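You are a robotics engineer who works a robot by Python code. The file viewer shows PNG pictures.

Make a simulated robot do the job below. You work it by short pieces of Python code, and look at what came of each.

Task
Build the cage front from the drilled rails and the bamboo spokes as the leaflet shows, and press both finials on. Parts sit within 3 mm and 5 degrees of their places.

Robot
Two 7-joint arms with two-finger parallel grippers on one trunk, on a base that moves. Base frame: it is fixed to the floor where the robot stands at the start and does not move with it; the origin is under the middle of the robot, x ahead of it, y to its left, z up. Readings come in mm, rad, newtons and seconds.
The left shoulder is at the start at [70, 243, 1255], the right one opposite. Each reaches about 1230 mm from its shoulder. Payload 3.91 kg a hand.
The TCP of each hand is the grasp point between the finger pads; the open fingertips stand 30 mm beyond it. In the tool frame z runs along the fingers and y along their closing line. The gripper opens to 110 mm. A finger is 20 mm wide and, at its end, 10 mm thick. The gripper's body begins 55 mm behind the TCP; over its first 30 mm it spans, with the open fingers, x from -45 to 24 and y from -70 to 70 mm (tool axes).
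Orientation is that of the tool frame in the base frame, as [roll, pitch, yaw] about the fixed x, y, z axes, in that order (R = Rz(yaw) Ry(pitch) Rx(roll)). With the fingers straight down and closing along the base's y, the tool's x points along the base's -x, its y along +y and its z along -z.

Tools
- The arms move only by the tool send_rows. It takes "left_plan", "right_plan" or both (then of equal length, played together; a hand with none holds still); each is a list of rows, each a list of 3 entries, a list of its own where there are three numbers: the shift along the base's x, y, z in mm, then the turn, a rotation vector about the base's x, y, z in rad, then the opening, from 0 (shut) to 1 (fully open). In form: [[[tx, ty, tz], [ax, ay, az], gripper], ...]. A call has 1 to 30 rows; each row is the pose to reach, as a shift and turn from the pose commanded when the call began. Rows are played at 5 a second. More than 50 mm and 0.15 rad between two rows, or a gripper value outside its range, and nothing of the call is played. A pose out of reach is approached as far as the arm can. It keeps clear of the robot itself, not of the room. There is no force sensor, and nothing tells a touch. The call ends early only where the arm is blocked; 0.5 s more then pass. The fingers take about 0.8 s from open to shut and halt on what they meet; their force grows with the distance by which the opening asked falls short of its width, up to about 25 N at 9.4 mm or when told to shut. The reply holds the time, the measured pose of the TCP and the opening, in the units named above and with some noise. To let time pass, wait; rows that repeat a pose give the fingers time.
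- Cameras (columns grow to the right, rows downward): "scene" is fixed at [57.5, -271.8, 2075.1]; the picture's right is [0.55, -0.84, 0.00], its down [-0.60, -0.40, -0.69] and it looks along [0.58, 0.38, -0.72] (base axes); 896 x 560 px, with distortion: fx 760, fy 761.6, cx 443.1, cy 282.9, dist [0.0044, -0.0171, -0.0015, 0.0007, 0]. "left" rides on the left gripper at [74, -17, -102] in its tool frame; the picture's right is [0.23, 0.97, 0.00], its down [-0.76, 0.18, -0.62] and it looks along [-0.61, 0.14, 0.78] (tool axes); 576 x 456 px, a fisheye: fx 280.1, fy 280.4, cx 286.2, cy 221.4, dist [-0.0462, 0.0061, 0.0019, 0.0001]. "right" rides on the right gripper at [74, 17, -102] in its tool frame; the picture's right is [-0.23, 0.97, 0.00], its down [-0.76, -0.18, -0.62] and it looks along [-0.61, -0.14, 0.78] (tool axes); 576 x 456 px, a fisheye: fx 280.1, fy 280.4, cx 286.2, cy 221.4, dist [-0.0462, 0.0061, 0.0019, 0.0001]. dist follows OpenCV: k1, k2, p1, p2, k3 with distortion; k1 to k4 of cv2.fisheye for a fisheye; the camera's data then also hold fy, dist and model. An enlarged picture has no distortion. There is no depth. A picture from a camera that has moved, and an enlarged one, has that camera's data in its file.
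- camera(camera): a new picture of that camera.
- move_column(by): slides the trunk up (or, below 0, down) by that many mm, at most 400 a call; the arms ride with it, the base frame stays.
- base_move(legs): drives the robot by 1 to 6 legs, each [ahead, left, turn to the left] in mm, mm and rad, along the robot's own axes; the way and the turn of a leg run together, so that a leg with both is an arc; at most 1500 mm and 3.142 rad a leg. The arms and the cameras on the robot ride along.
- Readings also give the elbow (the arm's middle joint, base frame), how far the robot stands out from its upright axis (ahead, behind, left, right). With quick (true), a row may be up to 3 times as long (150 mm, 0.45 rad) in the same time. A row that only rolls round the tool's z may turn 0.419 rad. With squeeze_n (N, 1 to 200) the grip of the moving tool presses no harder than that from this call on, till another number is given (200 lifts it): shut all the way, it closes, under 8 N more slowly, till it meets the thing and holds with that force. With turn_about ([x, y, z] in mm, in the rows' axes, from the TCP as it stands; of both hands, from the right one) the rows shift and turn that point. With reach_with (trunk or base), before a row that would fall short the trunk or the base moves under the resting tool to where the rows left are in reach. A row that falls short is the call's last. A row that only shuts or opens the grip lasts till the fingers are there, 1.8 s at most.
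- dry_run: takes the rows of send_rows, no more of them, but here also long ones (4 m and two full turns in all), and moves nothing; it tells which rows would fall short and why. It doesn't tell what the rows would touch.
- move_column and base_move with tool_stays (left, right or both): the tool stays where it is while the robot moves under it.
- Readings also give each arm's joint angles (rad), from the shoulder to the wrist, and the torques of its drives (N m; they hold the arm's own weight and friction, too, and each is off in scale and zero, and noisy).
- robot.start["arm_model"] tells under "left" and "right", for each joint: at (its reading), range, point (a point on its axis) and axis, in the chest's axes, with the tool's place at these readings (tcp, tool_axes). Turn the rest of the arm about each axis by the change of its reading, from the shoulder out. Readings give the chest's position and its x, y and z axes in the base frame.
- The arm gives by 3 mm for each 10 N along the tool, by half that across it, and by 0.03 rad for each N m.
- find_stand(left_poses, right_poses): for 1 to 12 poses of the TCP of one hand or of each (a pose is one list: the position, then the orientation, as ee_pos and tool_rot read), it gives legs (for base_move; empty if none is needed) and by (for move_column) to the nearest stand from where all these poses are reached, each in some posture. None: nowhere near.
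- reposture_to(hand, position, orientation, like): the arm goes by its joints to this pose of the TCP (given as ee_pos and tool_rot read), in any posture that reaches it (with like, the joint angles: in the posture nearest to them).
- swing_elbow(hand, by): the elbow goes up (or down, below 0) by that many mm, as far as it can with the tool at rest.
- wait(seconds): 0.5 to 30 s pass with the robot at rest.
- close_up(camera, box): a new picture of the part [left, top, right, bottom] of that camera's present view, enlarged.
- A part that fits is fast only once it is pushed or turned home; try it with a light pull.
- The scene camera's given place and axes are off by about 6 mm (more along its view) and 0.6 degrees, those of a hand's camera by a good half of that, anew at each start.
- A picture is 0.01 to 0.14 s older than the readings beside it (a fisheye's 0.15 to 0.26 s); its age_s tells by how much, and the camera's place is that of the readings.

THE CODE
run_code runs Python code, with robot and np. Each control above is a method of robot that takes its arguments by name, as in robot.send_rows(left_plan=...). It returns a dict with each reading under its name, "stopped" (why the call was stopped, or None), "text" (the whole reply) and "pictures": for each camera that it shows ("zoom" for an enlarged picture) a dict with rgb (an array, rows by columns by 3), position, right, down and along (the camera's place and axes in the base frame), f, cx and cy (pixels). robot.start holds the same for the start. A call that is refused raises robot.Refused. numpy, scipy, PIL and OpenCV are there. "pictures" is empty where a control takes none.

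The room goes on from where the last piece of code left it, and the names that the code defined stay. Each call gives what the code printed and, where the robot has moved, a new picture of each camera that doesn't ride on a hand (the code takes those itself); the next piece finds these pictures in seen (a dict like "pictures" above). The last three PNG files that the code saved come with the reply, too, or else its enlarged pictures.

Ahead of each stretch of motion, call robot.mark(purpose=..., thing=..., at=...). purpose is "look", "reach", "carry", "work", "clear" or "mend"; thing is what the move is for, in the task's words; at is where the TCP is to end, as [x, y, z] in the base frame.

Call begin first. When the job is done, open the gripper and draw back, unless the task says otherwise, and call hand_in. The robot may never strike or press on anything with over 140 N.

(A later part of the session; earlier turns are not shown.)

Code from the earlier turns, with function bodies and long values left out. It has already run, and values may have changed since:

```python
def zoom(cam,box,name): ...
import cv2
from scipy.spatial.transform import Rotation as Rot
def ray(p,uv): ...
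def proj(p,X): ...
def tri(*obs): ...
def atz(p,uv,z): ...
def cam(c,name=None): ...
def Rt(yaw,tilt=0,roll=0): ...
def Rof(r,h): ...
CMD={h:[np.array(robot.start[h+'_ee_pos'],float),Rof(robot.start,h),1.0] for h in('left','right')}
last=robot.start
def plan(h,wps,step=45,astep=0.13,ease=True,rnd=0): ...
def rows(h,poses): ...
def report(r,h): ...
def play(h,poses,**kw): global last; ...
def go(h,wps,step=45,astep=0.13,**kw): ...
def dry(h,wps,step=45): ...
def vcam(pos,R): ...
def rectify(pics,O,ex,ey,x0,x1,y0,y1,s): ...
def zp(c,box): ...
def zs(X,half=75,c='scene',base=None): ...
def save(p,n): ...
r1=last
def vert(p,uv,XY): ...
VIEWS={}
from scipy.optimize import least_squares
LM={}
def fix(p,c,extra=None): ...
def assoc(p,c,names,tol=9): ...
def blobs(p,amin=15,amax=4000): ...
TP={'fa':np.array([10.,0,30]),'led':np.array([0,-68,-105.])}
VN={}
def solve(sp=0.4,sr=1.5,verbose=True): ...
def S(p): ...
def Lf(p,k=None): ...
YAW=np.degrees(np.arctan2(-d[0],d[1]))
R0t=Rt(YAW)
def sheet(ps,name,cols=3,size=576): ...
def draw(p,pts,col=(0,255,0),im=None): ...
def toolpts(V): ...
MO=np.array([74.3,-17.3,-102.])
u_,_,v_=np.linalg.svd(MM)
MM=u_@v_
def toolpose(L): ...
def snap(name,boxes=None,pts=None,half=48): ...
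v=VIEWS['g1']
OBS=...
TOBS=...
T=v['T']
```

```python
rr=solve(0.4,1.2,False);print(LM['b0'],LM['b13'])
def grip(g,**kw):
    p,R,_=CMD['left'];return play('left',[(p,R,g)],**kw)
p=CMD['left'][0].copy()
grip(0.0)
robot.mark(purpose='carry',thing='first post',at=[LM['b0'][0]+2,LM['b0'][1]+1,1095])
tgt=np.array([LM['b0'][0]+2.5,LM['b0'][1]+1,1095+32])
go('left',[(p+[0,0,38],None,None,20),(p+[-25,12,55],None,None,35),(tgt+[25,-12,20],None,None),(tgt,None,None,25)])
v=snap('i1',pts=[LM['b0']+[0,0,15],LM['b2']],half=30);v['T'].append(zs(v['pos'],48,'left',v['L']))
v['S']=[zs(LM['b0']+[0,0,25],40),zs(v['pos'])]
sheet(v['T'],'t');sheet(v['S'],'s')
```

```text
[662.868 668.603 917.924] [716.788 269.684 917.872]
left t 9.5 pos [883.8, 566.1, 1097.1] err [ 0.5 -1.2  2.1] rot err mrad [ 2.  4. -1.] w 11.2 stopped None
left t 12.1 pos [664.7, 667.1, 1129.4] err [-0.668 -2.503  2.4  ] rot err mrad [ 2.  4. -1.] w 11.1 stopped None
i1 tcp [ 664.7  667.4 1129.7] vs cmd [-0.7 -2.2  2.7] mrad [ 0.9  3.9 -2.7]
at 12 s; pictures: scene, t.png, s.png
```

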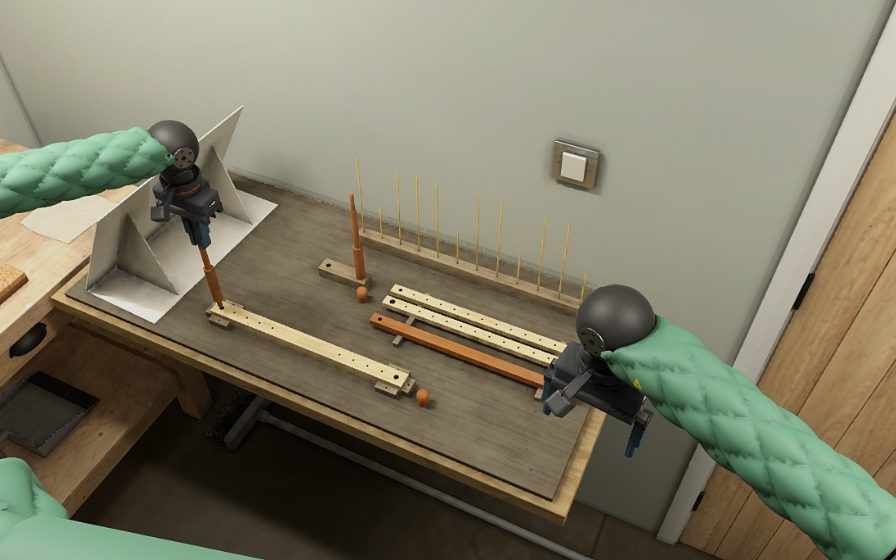

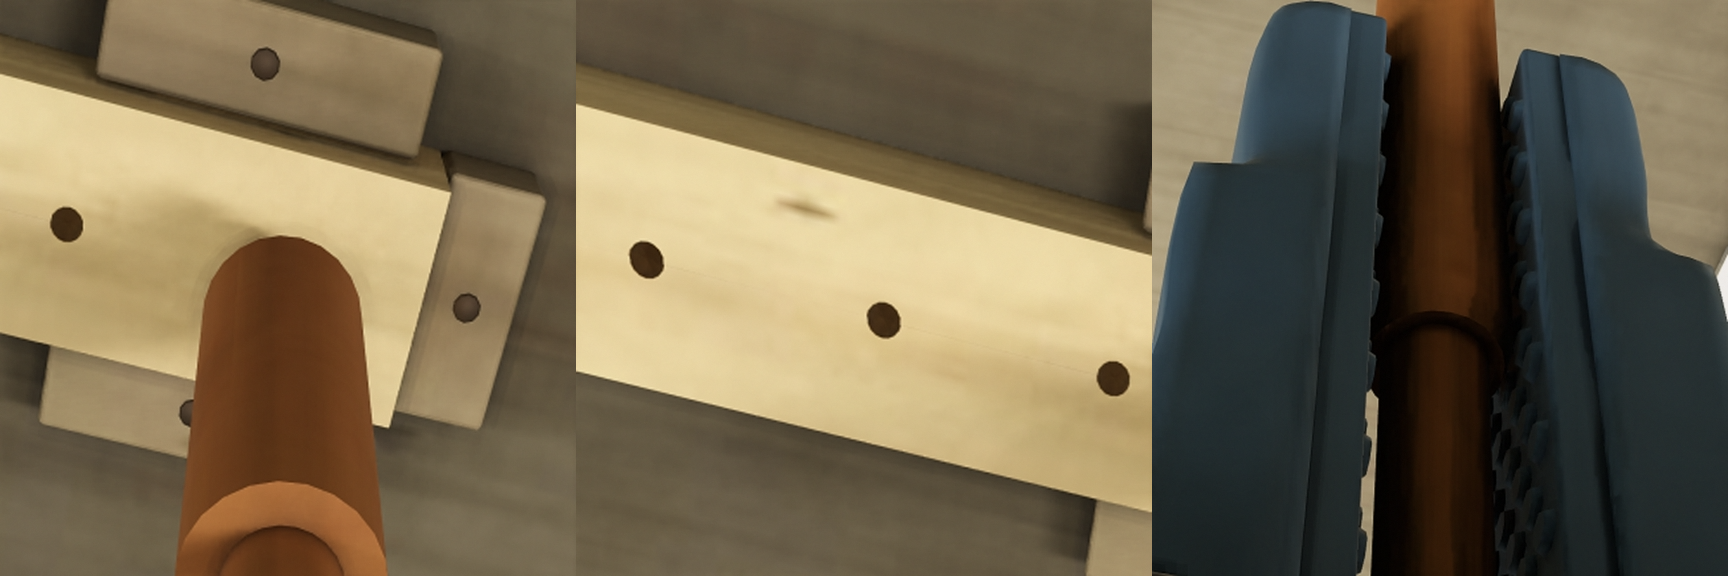

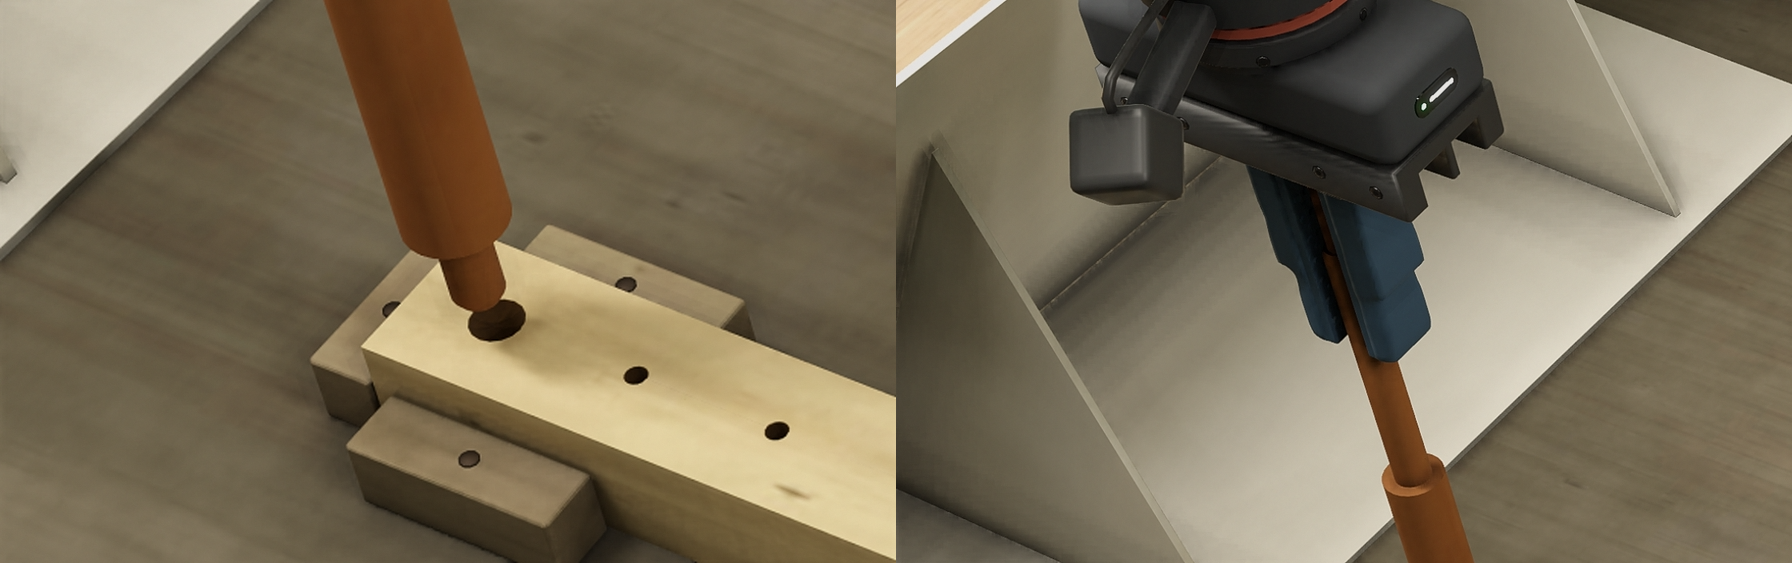

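```python
RP={'start':robot.start['left_ee_pos'],'leaf':r1['left_ee_pos'],'a':[735.3,599.3,1235.4],'g1':[883.85,566.15,1097.3],'i1':last['left_ee_pos']}
def repose(V):
    for p in [V['L']]+V['T']:
        p['position']=V['pos']+V['R']@MO;p['right'],p['down'],p['along']=MM@V['R'].T
for k,V in VIEWS.items():
    print(k,V['pos']-RP[k]);V['pos']=np.array(RP[k],float);repose(V)
def snap(name,boxes=None,pts=None,half=48):
    L=cam('left');pos0,R1=toolpose(L);R2=Rof(last,'left')
    R=Rot.from_matrix(np.stack([R1,R2])).mean().as_matrix();pos=np.array(last['left_ee_pos'],float)
    V=VIEWS[name]=dict(L=L,T=[],pos=pos,R=R,cmd=[np.copy(c) for c in CMD['left']],w=last['left_width'],pos0=pos0);repose(V)
    for b in (boxes or []): V['T'].append(zp('left',b))
    for X in (pts if pts is not None else []): V['T'].append(zs(X,half,'left',fix(L,'left')))
    repose(V);return V
def addT(V,X,half):
    V['T'].append(zs(X,half,'left',fix(V['L'],'left')));repose(V);return V['T'][-1]
def findled(p,V):
    u,w=proj(S(p),V['pos']+V['R']@TP['led']);u,w=int(u),int(w);r=14
    im=p['rgb'][w-r:w+r,u-r:u+r].astype(float);sc=cv2.GaussianBlur(im[...,1]-im[...,0]*0.7,(0,0),2)
    y,x=np.unravel_index(sc.argmax(),sc.shape);ww=np.clip(im[y-4:y+5,x-4:x+5,1]-120,0,None)
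    ys,xs=np.mgrid[-4:5,-4:5];return np.array([u-r+x+(xs*ww).sum()/ww.sum(),w-r+y+(ys*ww).sum()/ww.sum()])
v=VIEWS['i1'];addT(v,LM['b3'],48);addT(v,LM['b10'],48)
for p in v['T'][:2]+v['T'][3:]: OBS+=[('left','i1',p,n,uv) for n,uv in assoc(p,'left',LM,5)]
led=findled(v['S'][1],v);print(led);TOBS+=[('scene','i1',v['S'][1],'led',led)]
VN.clear();rr=solve(0.3,0.7)
```

```text
leaf [-0.792 -0.742 -0.856]
start [ 0.154 -0.662  0.266]
a [-0.81  -0.424 -0.114]
g1 [-1.552  0.755 -2.651]
i1 [-0.025  0.325  0.346]
Traceback (most recent call last):
  File "code21", line 24, in <module>
    led=findled(v['S'][1],v);print(led);TOBS+=[('scene','i1',v['S'][1],'led',led)]
  File "code21", line 21, in findled
    ys,xs=np.mgrid[-4:5,-4:5];return np.array([u-r+x+(xs*ww).sum()/ww.sum(),w-r+y+(ys*ww).sum()/ww.sum()])
                                                      ~~^~~
ValueError: operands could not be broadcast together with shapes (9,9) (9,5)
at 12 s; pictures: 104_zoom.png, 105_zoom.png
```

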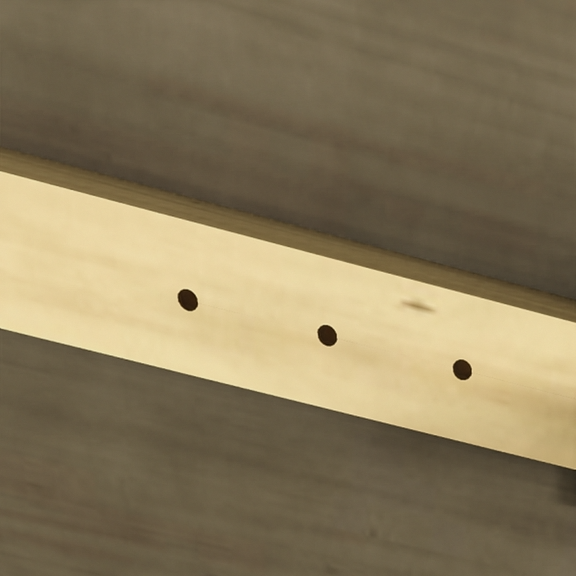

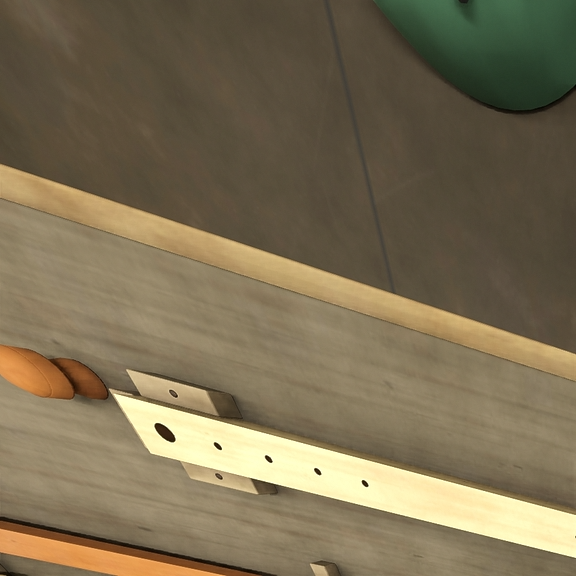

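```python
TOBS+=[('scene','i1',v['S'][1],'led',(1423.5-896,106))]
VN.clear();rr=solve(0.3,0.7)
```

```text
CAL {'scene': array([-3.166,  7.35 , -6.995, -0.916,  1.841,  2.578]), 'left': array([ 0.169, -2.309, -2.04 ,  3.324,  4.836, -3.087])} 
sd [1.846 2.614 1.934 1.819 1.229 0.937 0.226 0.544 0.859 1.868 1.041 1.164]
{'a': [-0.2, 0.2, -0.0, 1.6, 2.3, -3.1], 'g1': [-0.2, 0.1, 0.0, -0.4, 0.0, 0.1], 'i1': [0.2, 0.1, -0.2, 0.0, -0.4, 1.5], 'leaf': [-0.0, -0.1, -0.2, -0.0, -0.0, -0.0], 'start': [0.2, -0.3, 0.4, -0.7, -0.9, -0.1]}
{'fa': array([ 9.729,  1.095, 30.07 ]), 'led': array([  7.225, -56.764, -88.079])}
rms 0.0769366890550274 max 0.30104889947642216 tool [0.2 1.1 0.2 0.  0.5 0.1 0.3 0.5 0.3 0.1 0.4 0.1 1.1 0.5]
b0 [665.112 669.198 918.343] [0.576 0.35  1.079]
b13 [718.083 270.072 918.267] [0.807 0.474 1.08 ]
m0 [870.799 388.85  916.62 ] [0.804 0.389 1.107]
u0 [906.292 393.705 916.691] [0.831 0.402 1.124]
c0 [817.083 381.241 918.314] [0.775 0.378 1.089]
u13 [959.14   -5.593 916.69 ] [1.238 1.013 1.129]
at 12 s; pictures: none, as the robot has not moved
```

```python
from scipy.ndimage import map_coordinates, gaussian_filter
def rodplane(p,A,B,rad,search=4,slope=None,n=40):
    """plane through camera and the rod's axis between A and B (p is a corrected pinhole picture)"""
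    A=np.array(A,float);B=np.array(B,float)
    lab=cv2.cvtColor(p['rgb'],cv2.COLOR_RGB2LAB).astype(np.float32)*[0.6,1.5,1.5]
    lab=np.stack([gaussian_filter(lab[...,i],0.8) for i in range(3)],-1)
    Ps=A+(B-A)*np.linspace(0,1,n)[:,None];uv=proj(p,Ps);h,w=lab.shape[:2]
    ok=(uv[:,0]>5)&(uv[:,0]<w-5)&(uv[:,1]>5)&(uv[:,1]<h-5);Ps=Ps[ok];uv=uv[ok]
    if len(uv)<4: return None
    ax=(B-A)/np.linalg.norm(B-A);nn=np.cross(ax,A-p['position']);nn/=np.linalg.norm(nn)
    offs=np.arange(-search-rad-1.5,search+rad+1.5,0.05)
    G=[]
    for P_ in Ps:
        q=proj(p,P_+offs[:,None]*nn);c=np.stack([map_coordinates(lab[...,i],[q[:,1],q[:,0]],order=1,mode='nearest') for i in range(3)],1)
        g=np.linalg.norm(np.gradient(c,axis=0),axis=1);G.append(np.sqrt(g))
    G=np.array(G);t=np.linspace(-1,1,len(Ps));best=(-1,)
    cs=np.arange(-search,search,0.05);sl=search*0.6 if slope is None else slope
    for b in np.arange(-sl,sl+1e-6,0.05):
        prof=np.mean([np.interp(offs+b*ti,offs,g) for ti,g in zip(t,G)],0)
        for r_ in rad+np.arange(-0.3,0.31,0.05):
            sc=np.interp(cs-r_,offs,prof)*np.interp(cs+r_,offs,prof);i=sc.argmax()
            if sc[i]>best[0]: best=(sc[i],cs[i],b,r_)
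    _,c,b,r_=best;a1=Ps[0]+nn*(c-b);b1=Ps[-1]+nn*(c+b)
    return dict(o=p['position'],a=a1,b=b1,r=r_,sc=best[0],p=p,nn=nn)
def axis_from(pls,z0,z1):
    A=[];y=[]
    for q in pls:
        n_=np.cross(q['a']-q['o'],q['b']-q['o']);n_/=np.linalg.norm(n_)
        for X in(q['a'],q['b']):
            s=(X[2]-z0)/(z1-z0);A.append([n_[0]*(1-s),n_[1]*(1-s),n_[0]*s,n_[1]*s]);y.append(n_@q['o']-n_[2]*X[2])
    x,*_=np.linalg.lstsq(np.array(A),np.array(y),rcond=None)
    return np.array([x[0],x[1],z0]),np.array([x[2],x[3],z1]),(np.array(A)@x-y).round(2)
def drawrod(q,im=None):
    im=(q['p']['rgb'] if im is None else im).copy()
    for s in(-1,1):
        for t in np.linspace(0,1,8):
            u,w=proj(q['p'],q['a']+(q['b']-q['a'])*t+s*q['r']*q['nn']);cv2.circle(im,(int(round(u)),int(round(w))),1,(0,255,0),-1)
    return im
c=v['pos']*[1,1,0]
Ts=addT(v,c+[0,0,1060],40)
pls=[rodplane(S(v['S'][0]),c+[0,0,955],c+[0,0,1000],10),rodplane(S(v['S'][1]),c+[0,0,1045],c+[0,0,1090],6),
     rodplane(Lf(v['T'][0],'i1'),c+[0,0,955],c+[0,0,1020],10),rodplane(Lf(Ts,'i1'),c+[0,0,1050],c+[0,0,1085],6)]
print([(round(q['r'],2),round(q['sc'],2)) for q in pls])
a,b,e=axis_from(pls,930,1130);print(a,b,e,'hole',LM['b0'])
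print('tip',vert(S(v['S'][0]),(479.5,296),a),'shoulder',vert(S(v['S'][0]),(456,219),a))
print('hole in scene',atz(S(v['S'][0]),(497,320.5),LM['b0'][2]))
sheet([drawrod(q) for q in pls],'t',2)
```

```text
[(np.float64(9.95), np.float64(3.15)), (np.float64(5.95), np.float64(5.22)), (np.float64(10.3), np.float64(5.8)), (np.float64(6.15), np.float64(4.45))]
[662.149 667.158 930.   ] [ 661.368  666.286 1130.   ] [ 0.01 -0.03  0.03 -0.01  0.01 -0.02  0.01  0.  ] hole [665.112 669.198 918.343]
tip [662.  667.2 929. ] shoulder [662.2 667.1 949.6]
hole in scene [665.1 669.  918.3]
at 12 s; pictures: t.png
```

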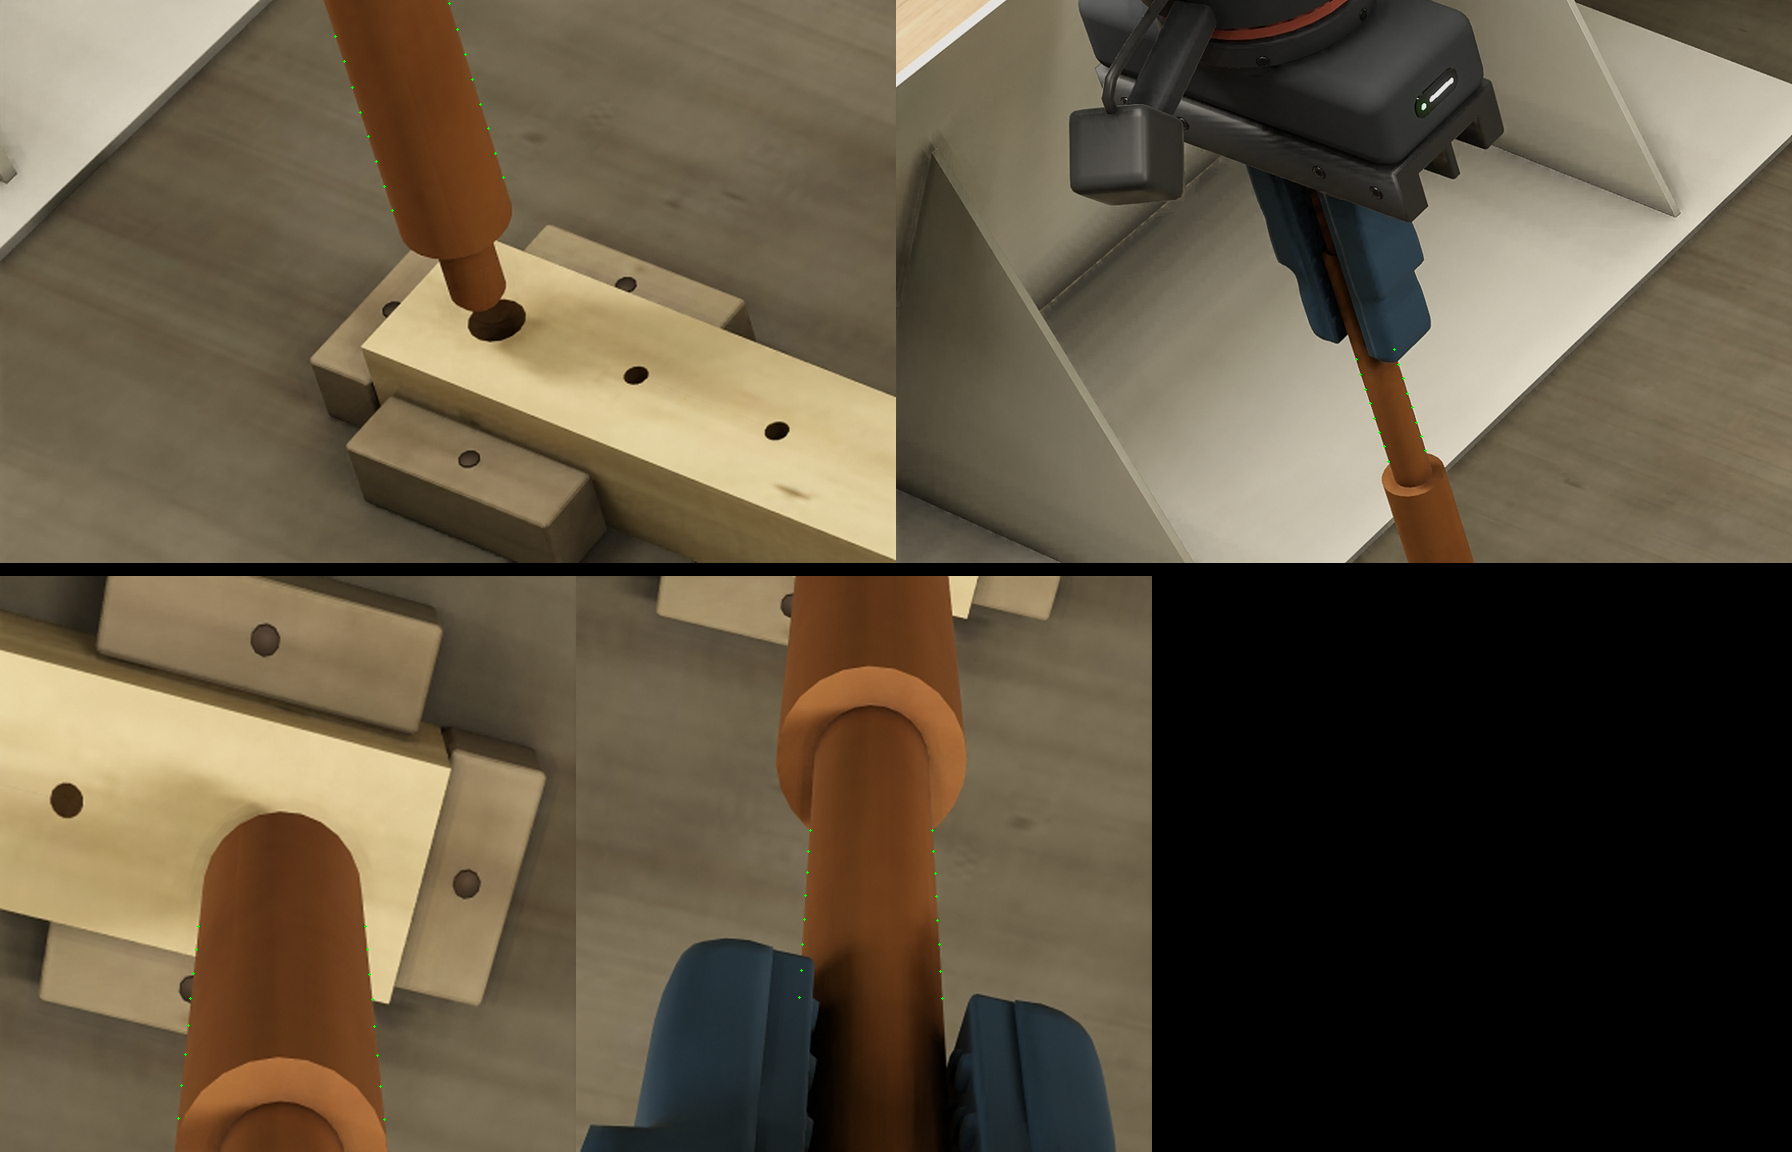

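```python
def localfix(k,names,tol=4):
    """refine this view's pose from known holes"""
    V=VIEWS[k];ob=[]
    for p in V['T']: ob+=[(p,n,uv) for n,uv in assoc(p,'left',names,tol)]
    def res(e):
        r=[]
        for p,n,uv in ob:
            o,d=ray(fix(p,'left',(V['pos'],e)),uv);r+=list(np.cross(LM[n]-o,d)/0.12)
        return np.concatenate([r,e/np.array([.5]*3+[1.5]*3)])
    s=least_squares(res,np.zeros(6),loss='soft_l1',f_scale=2);VN[k]=s.x
    print('  view',k,sorted(set(o[1] for o in ob)),s.x.round(1),'res',np.abs(s.fun[:-6]*0.12).max().round(2) if ob else None)
BASE=[n for n in LM if n[0]=='b']
def post_meas(k,hole,near,zsh):
    v=snap(k,pts=[LM[hole]+[0,0,15],LM[near]],half=34);c=v['pos']*[1,1,0]
    localfix(k,BASE)
    Ts=addT(v,c+[0,0,zsh+110],40)
    v['S']=[zs(LM[hole]+[0,0,30],45),zs(v['pos'])]
    pls=[rodplane(S(v['S'][0]),c+[0,0,zsh+6],c+[0,0,zsh+55],10,5),rodplane(S(v['S'][1]),c+[0,0,zsh+96],c+[0,0,zsh+135],6,5),
     rodplane(Lf(v['T'][0],k),c+[0,0,zsh+6],c+[0,0,zsh+70],9.9,5),rodplane(Lf(Ts,k),c+[0,0,zsh+100],c+[0,0,zsh+125],5.9,5)]
    a,b,e=axis_from(pls,zsh-20,zsh+180);print('tip',a,'top',b,e,'need',(LM[hole]-a).round(2),'lean',(b-a)[:2])
    sheet([drawrod(q) for q in pls],'t',2);return a,b
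robot.mark(purpose='work',thing='first post',at=[668,671.5,1094])
p=CMD['left'][0]
go('left',[(p+[2.95,1.95,-8],None,None,8)])
a,b=post_meas('i1b','b0','b2',941.6)
```

```text
left t 13.0 pos [666.6, 670.5, 1121.3] err [-1.718 -1.053  2.3  ] rot err mrad [ 2.  2. -1.] w 11.1 stopped None
  view i1b ['b1', 'b2', 'b3'] [ 1.3 -0.8  0.2 -1.5 -1.7  0.5] res 0.04
tip [665.93 669.51 921.6 ] top [ 665.222  669.04  1121.6  ] [-0.01  0.    0.04 -0.03  0.01 -0.03 -0.    0.02] need [-0.82 -0.31 -3.26] lean [-0.709 -0.469]
at 13 s; pictures: scene, t.png
```

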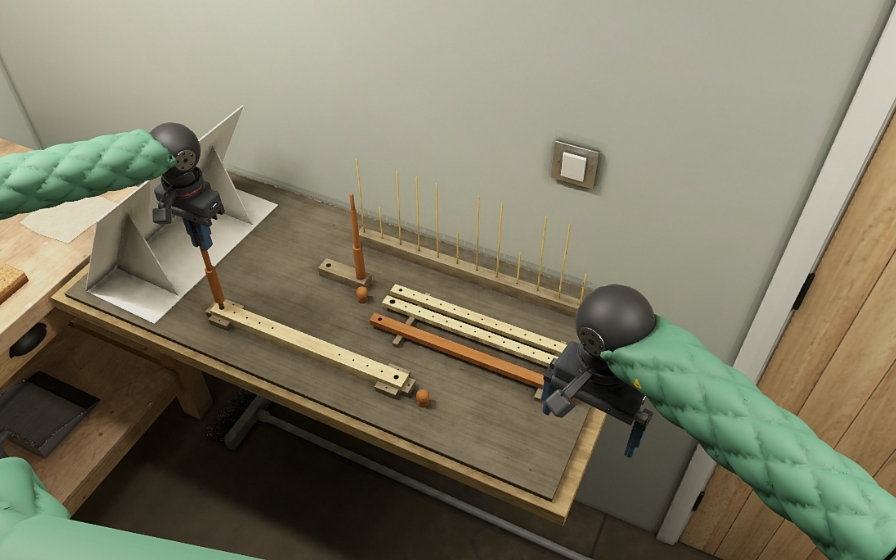

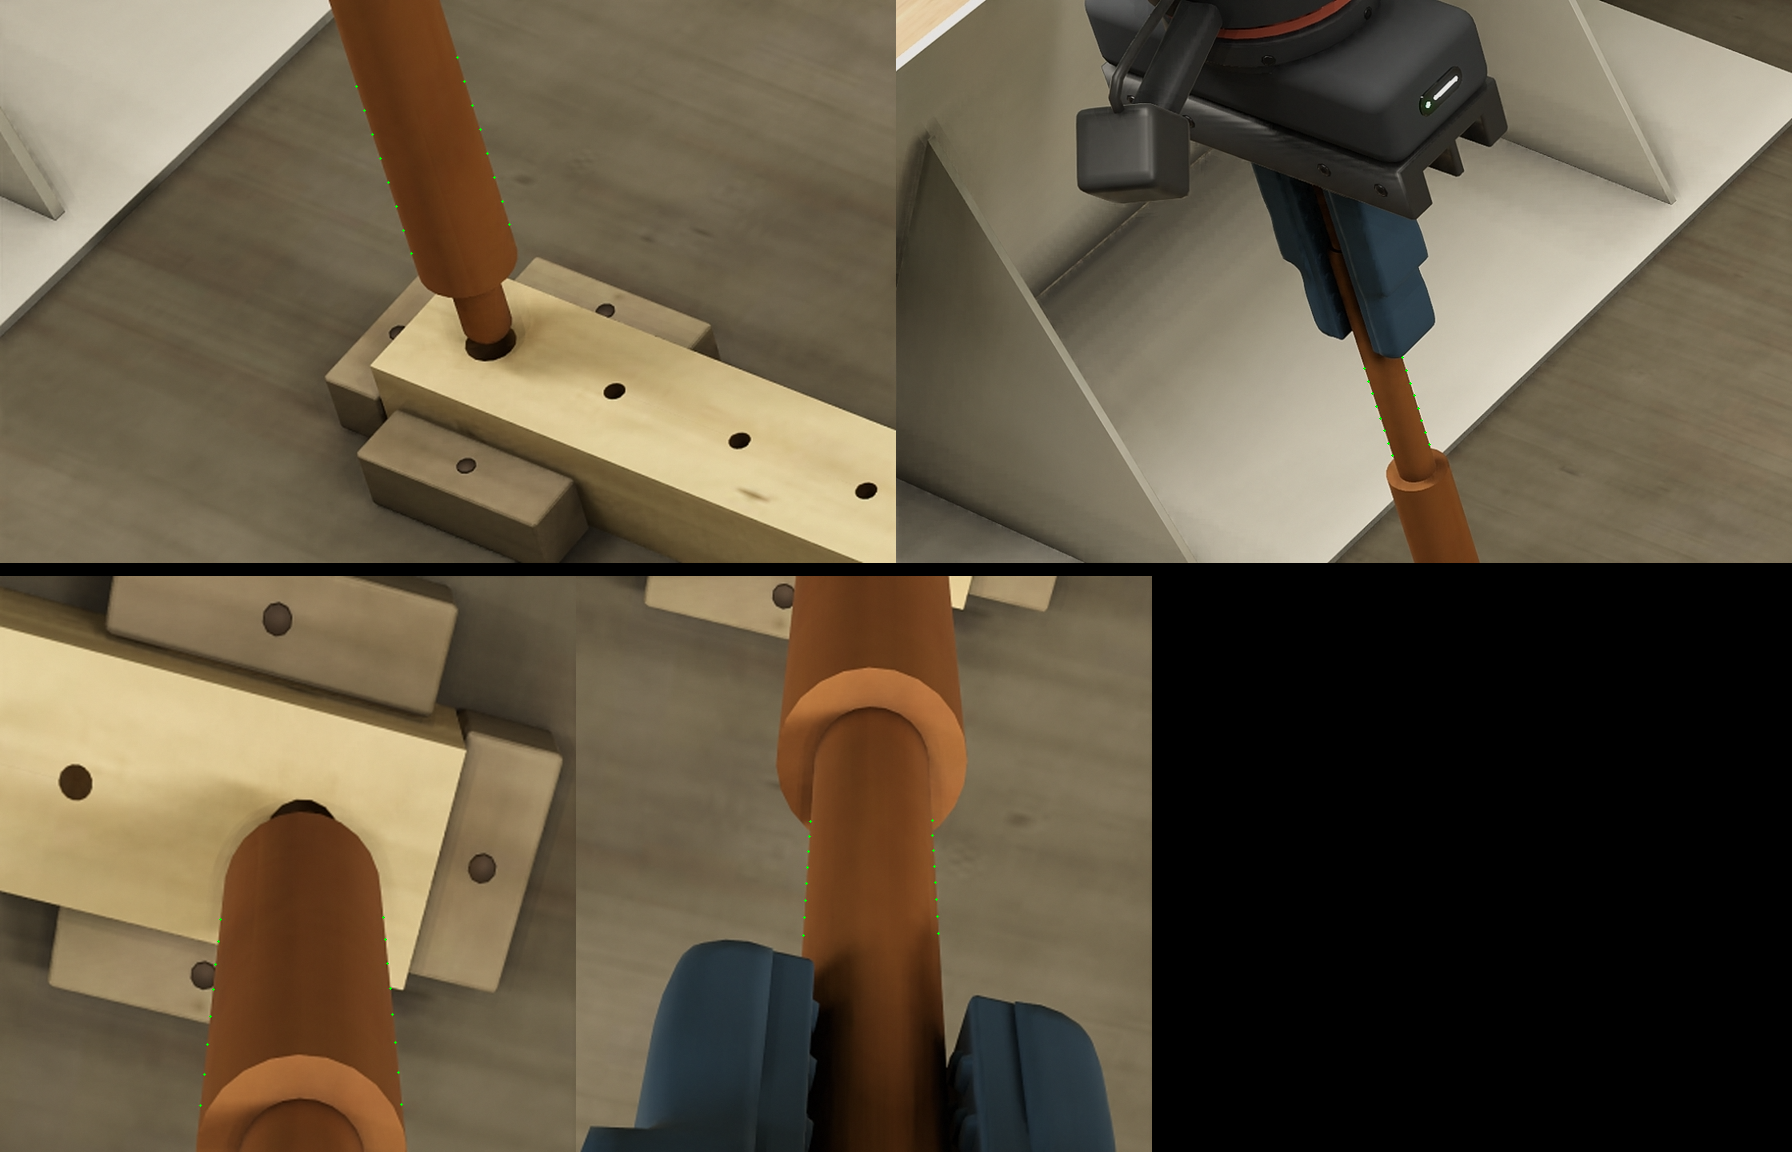

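```python
def jac():
    """tool Jacobian of the left arm in the base frame, from the arm model"""
    m=robot.start['arm_model']['left'];q=np.array(last['left_joint angles'])-m['at']
    R=np.eye(3);t=np.zeros(3);ax=[];pt=[]
    for i in range(7):
        a=R@np.array(m['axis'][i]);c=R@np.array(m['point'][i])+t;ax.append(a);pt.append(c)
        Q=Rot.from_rotvec(a/np.linalg.norm(a)*q[i]).as_matrix();R=Q@R;t=Q@(t-c)+c
    tcp=R@np.array(m['tcp'])+t
    return np.array([np.concatenate([np.cross(a,tcp-c)/1000,a]) for a,c in zip(ax,pt)])
def tq(): return np.array(last['left_joint torques'])
def force(t0):
    J=jac();d=tq()-t0;w=np.array([.5,.5,1,1,4,4,4]);F=np.linalg.lstsq(J[:,:3]*w[:,None],d*w,rcond=None)[0];print('  dtorque',d.round(2),'hand pushes with ~',F.round(1));return F
t0=tq();p=CMD['left'][0].copy()
go('left',[(p+[-0.6,-0.25,-2],None,None,3),(p+[-0.6,-0.25,-31],None,None,6)])
force(t0)
v=snap('i1c',pts=[LM['b0']+[0,0,15]],half=34);addT(v,v['pos'],48)
sheet([zs(LM['b0']+[0,0,10],30),zs(v['pos'])]+v['T'],'t',2)
```

```text
left t 14.6 pos [667.8, 668.9, 1098.2] err [ 0.082 -2.403 10.2  ] rot err mrad [ 5.  1. -3.] w 11.1 stopped None
  dtorque [-9.61 -6.66 -7.04  2.47  0.28  0.26 -0.09] hand pushes with ~ [  1.3  -1.4 -15.8]
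at 15 s; pictures: scene, t.png
```

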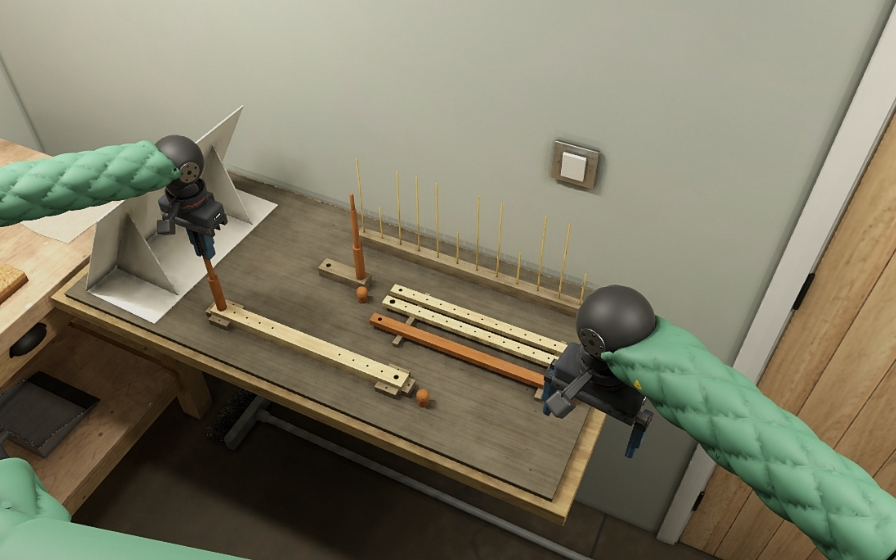

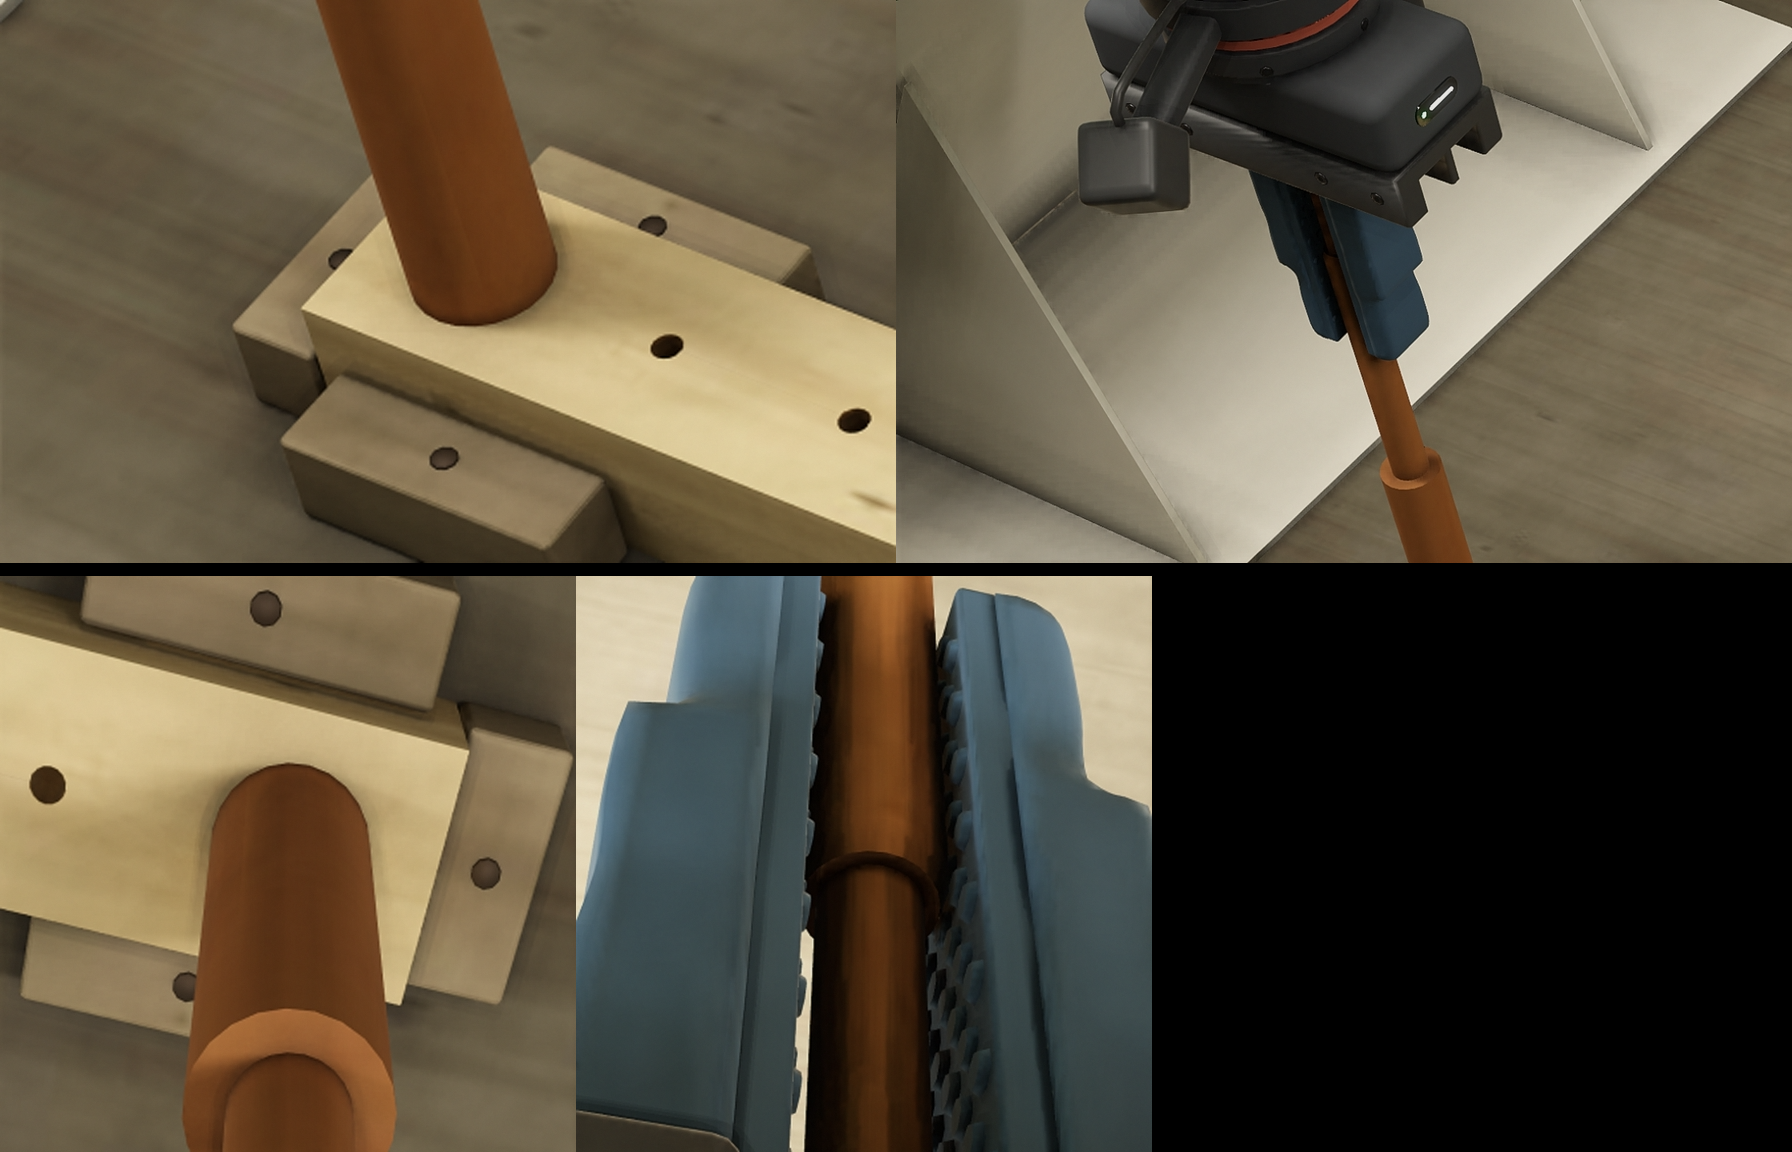

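```python
B0=zs(LM['b0']+[0,0,10],30);B1=zs(LM['b0']+[0,0,90],30)
p=CMD['left'][0].copy()
go('left',[(p+[0,0,7.7+3],None,None,6)]);force(t0)
C0=zs(LM['b0']+[0,0,10],30);C1=zs(LM['b0']+[0,0,90],30)
sheet([B0,C0,B1,C1],'t',2)
```

```text
left t 15.5 pos [666.9, 669.3, 1100.5] err [-0.818 -2.003  1.8  ] rot err mrad [ 2.  3. -2.] w 11.1 stopped None
  dtorque [-0.14  0.48 -0.14  0.11  0.11  0.05 -0.02] hand pushes with ~ [ 0.1 -0.5 -0.3]
at 15 s; pictures: scene, t.png
```

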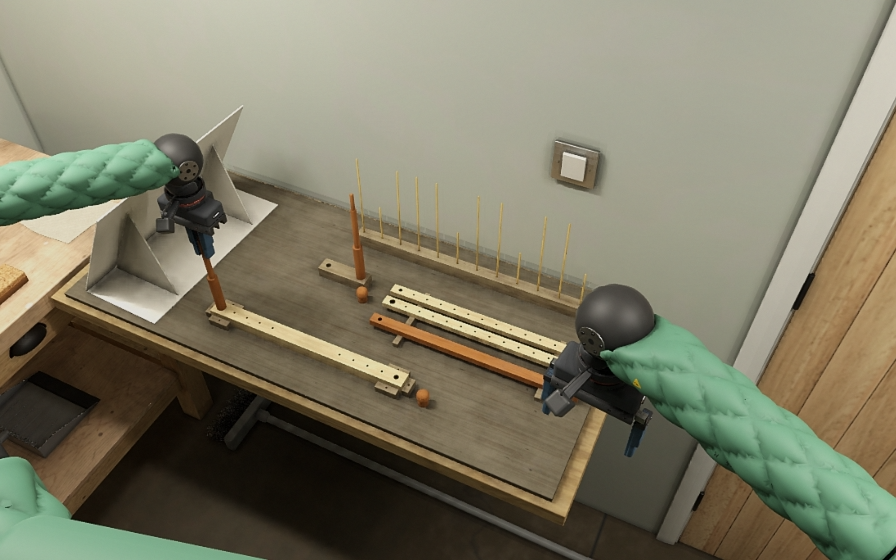

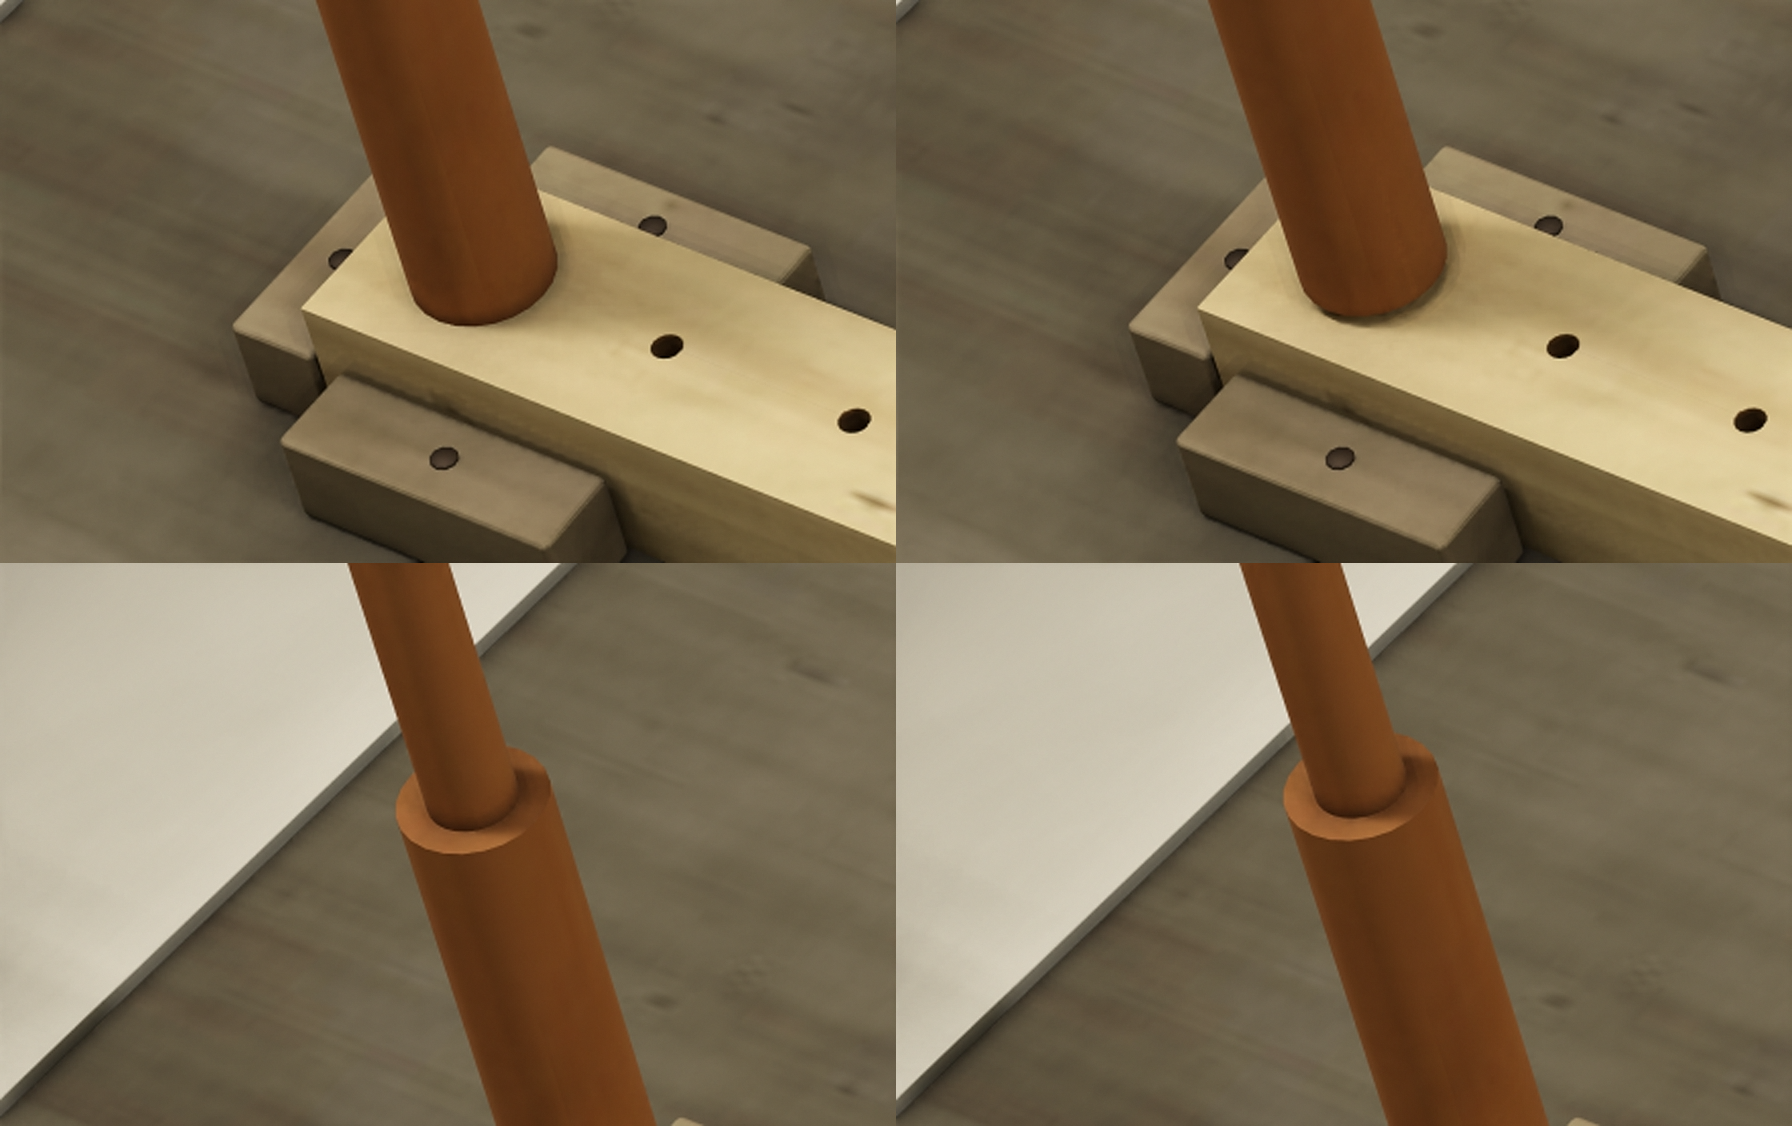

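```python
p=CMD['left'][0].copy();seat=p-[0,0,2.7]
go('left',[(seat+[0,0,22],None,None,10),(seat+[0,0,0],None,None,8),(seat+[0,0,-19],None,None,6)]);force(t0)
B0=zs(LM['b0']+[0,0,10],30);B1=zs(LM['b0']+[0,0,90],30)
v=snap('i1d',pts=[last['left_ee_pos']])
sheet([B0,B1,v['T'][0]],'t',2)
```

```text
left t 17.7 pos [667.5, 668.8, 1089.0] err [-0.218 -2.503 12.   ] rot err mrad [ 5. -2. -2.] w 11.1 stopped None
  dtorque [-13.39 -10.33 -10.49   3.86   0.35   0.26  -0.04] hand pushes with ~ [  1.3  -1.8 -23.1]
at 18 s; pictures: scene, t.png
```

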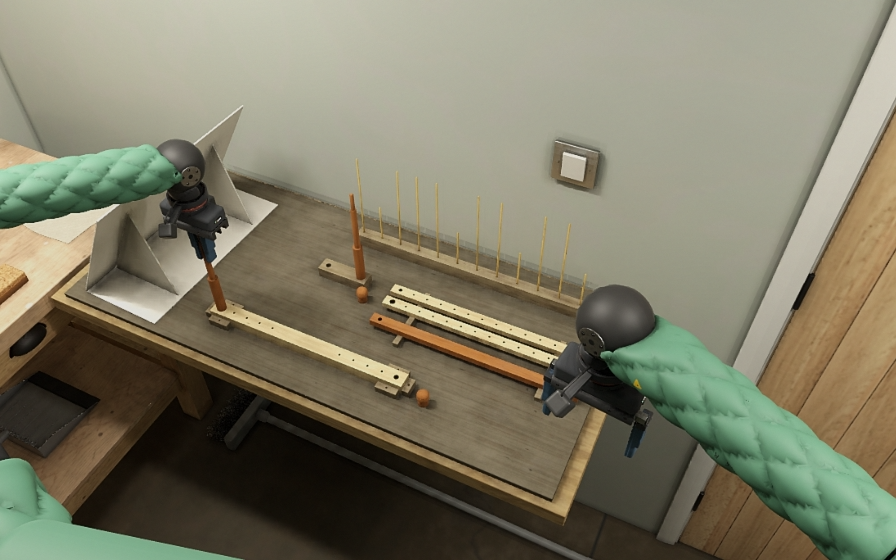

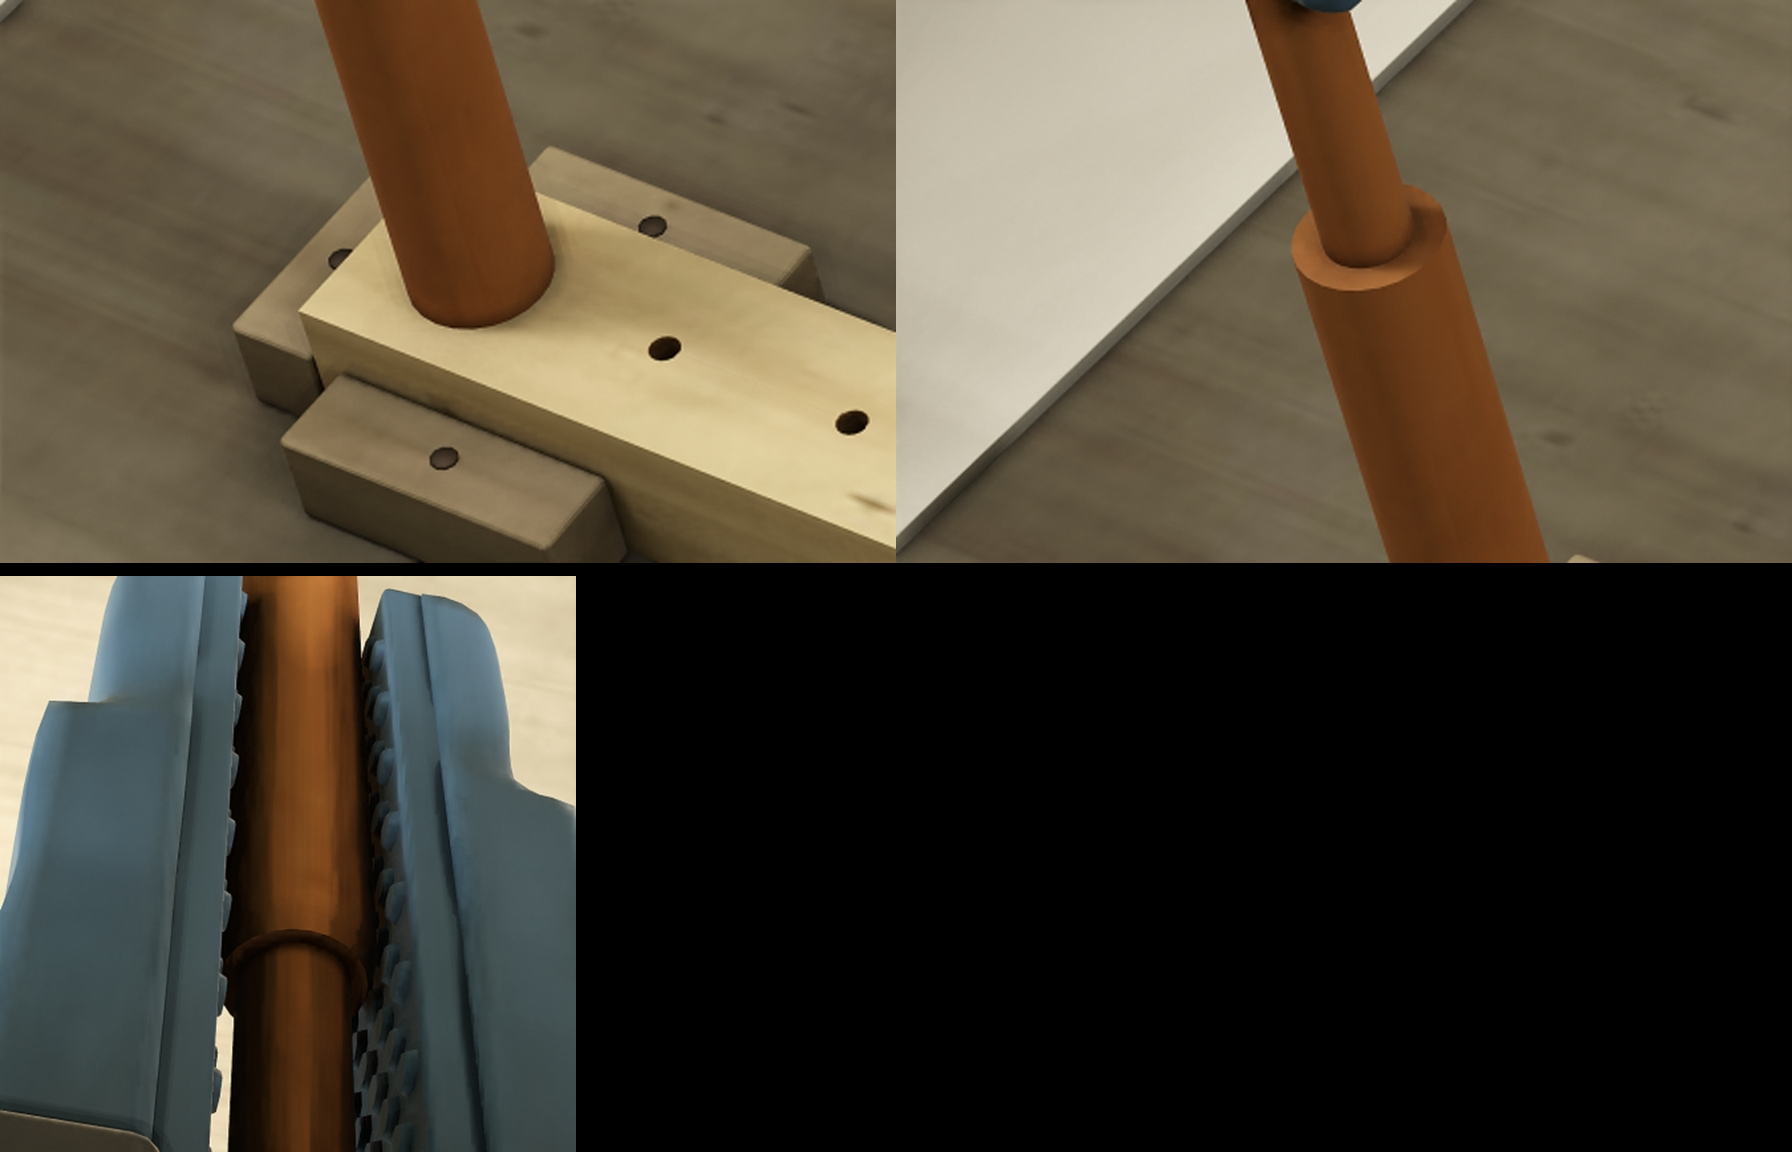

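```python
p=CMD['left'][0].copy()
go('left',[(p+[0,0,-7],None,None,4)]);force(t0);zpress=last['left_ee_pos'][2]
go('left',[(seat+[0,0,-9.3+2.5],None,None,7)]);force(t0);print(zpress)
C0=zs(LM['b0']+[0,0,10],30);C1=zs(LM['b0']+[0,0,90],30)
sheet([B0,C0,B1,C1],'t',2)
```

```text
left t 18.3 pos [668.3, 667.8, 1088.7] err [ 0.582 -3.503 18.7  ] rot err mrad [10. -1. -3.] w 11.1 stopped None
  dtorque [-21.86 -17.   -17.43   6.07   0.4    0.58  -0.09] hand pushes with ~ [  3.   -2.3 -38.5]
left t 19.7 pos [667.1, 669.9, 1090.1] err [-0.618 -1.403  0.9  ] rot err mrad [ 4. -2. -3.] w 11.1 stopped None
  dtorque [-0.71  0.    0.23  0.4   0.35 -0.27 -0.06] hand pushes with ~ [-1.7 -1.2  0.6]
1088.7
at 20 s; pictures: scene, t.png
```

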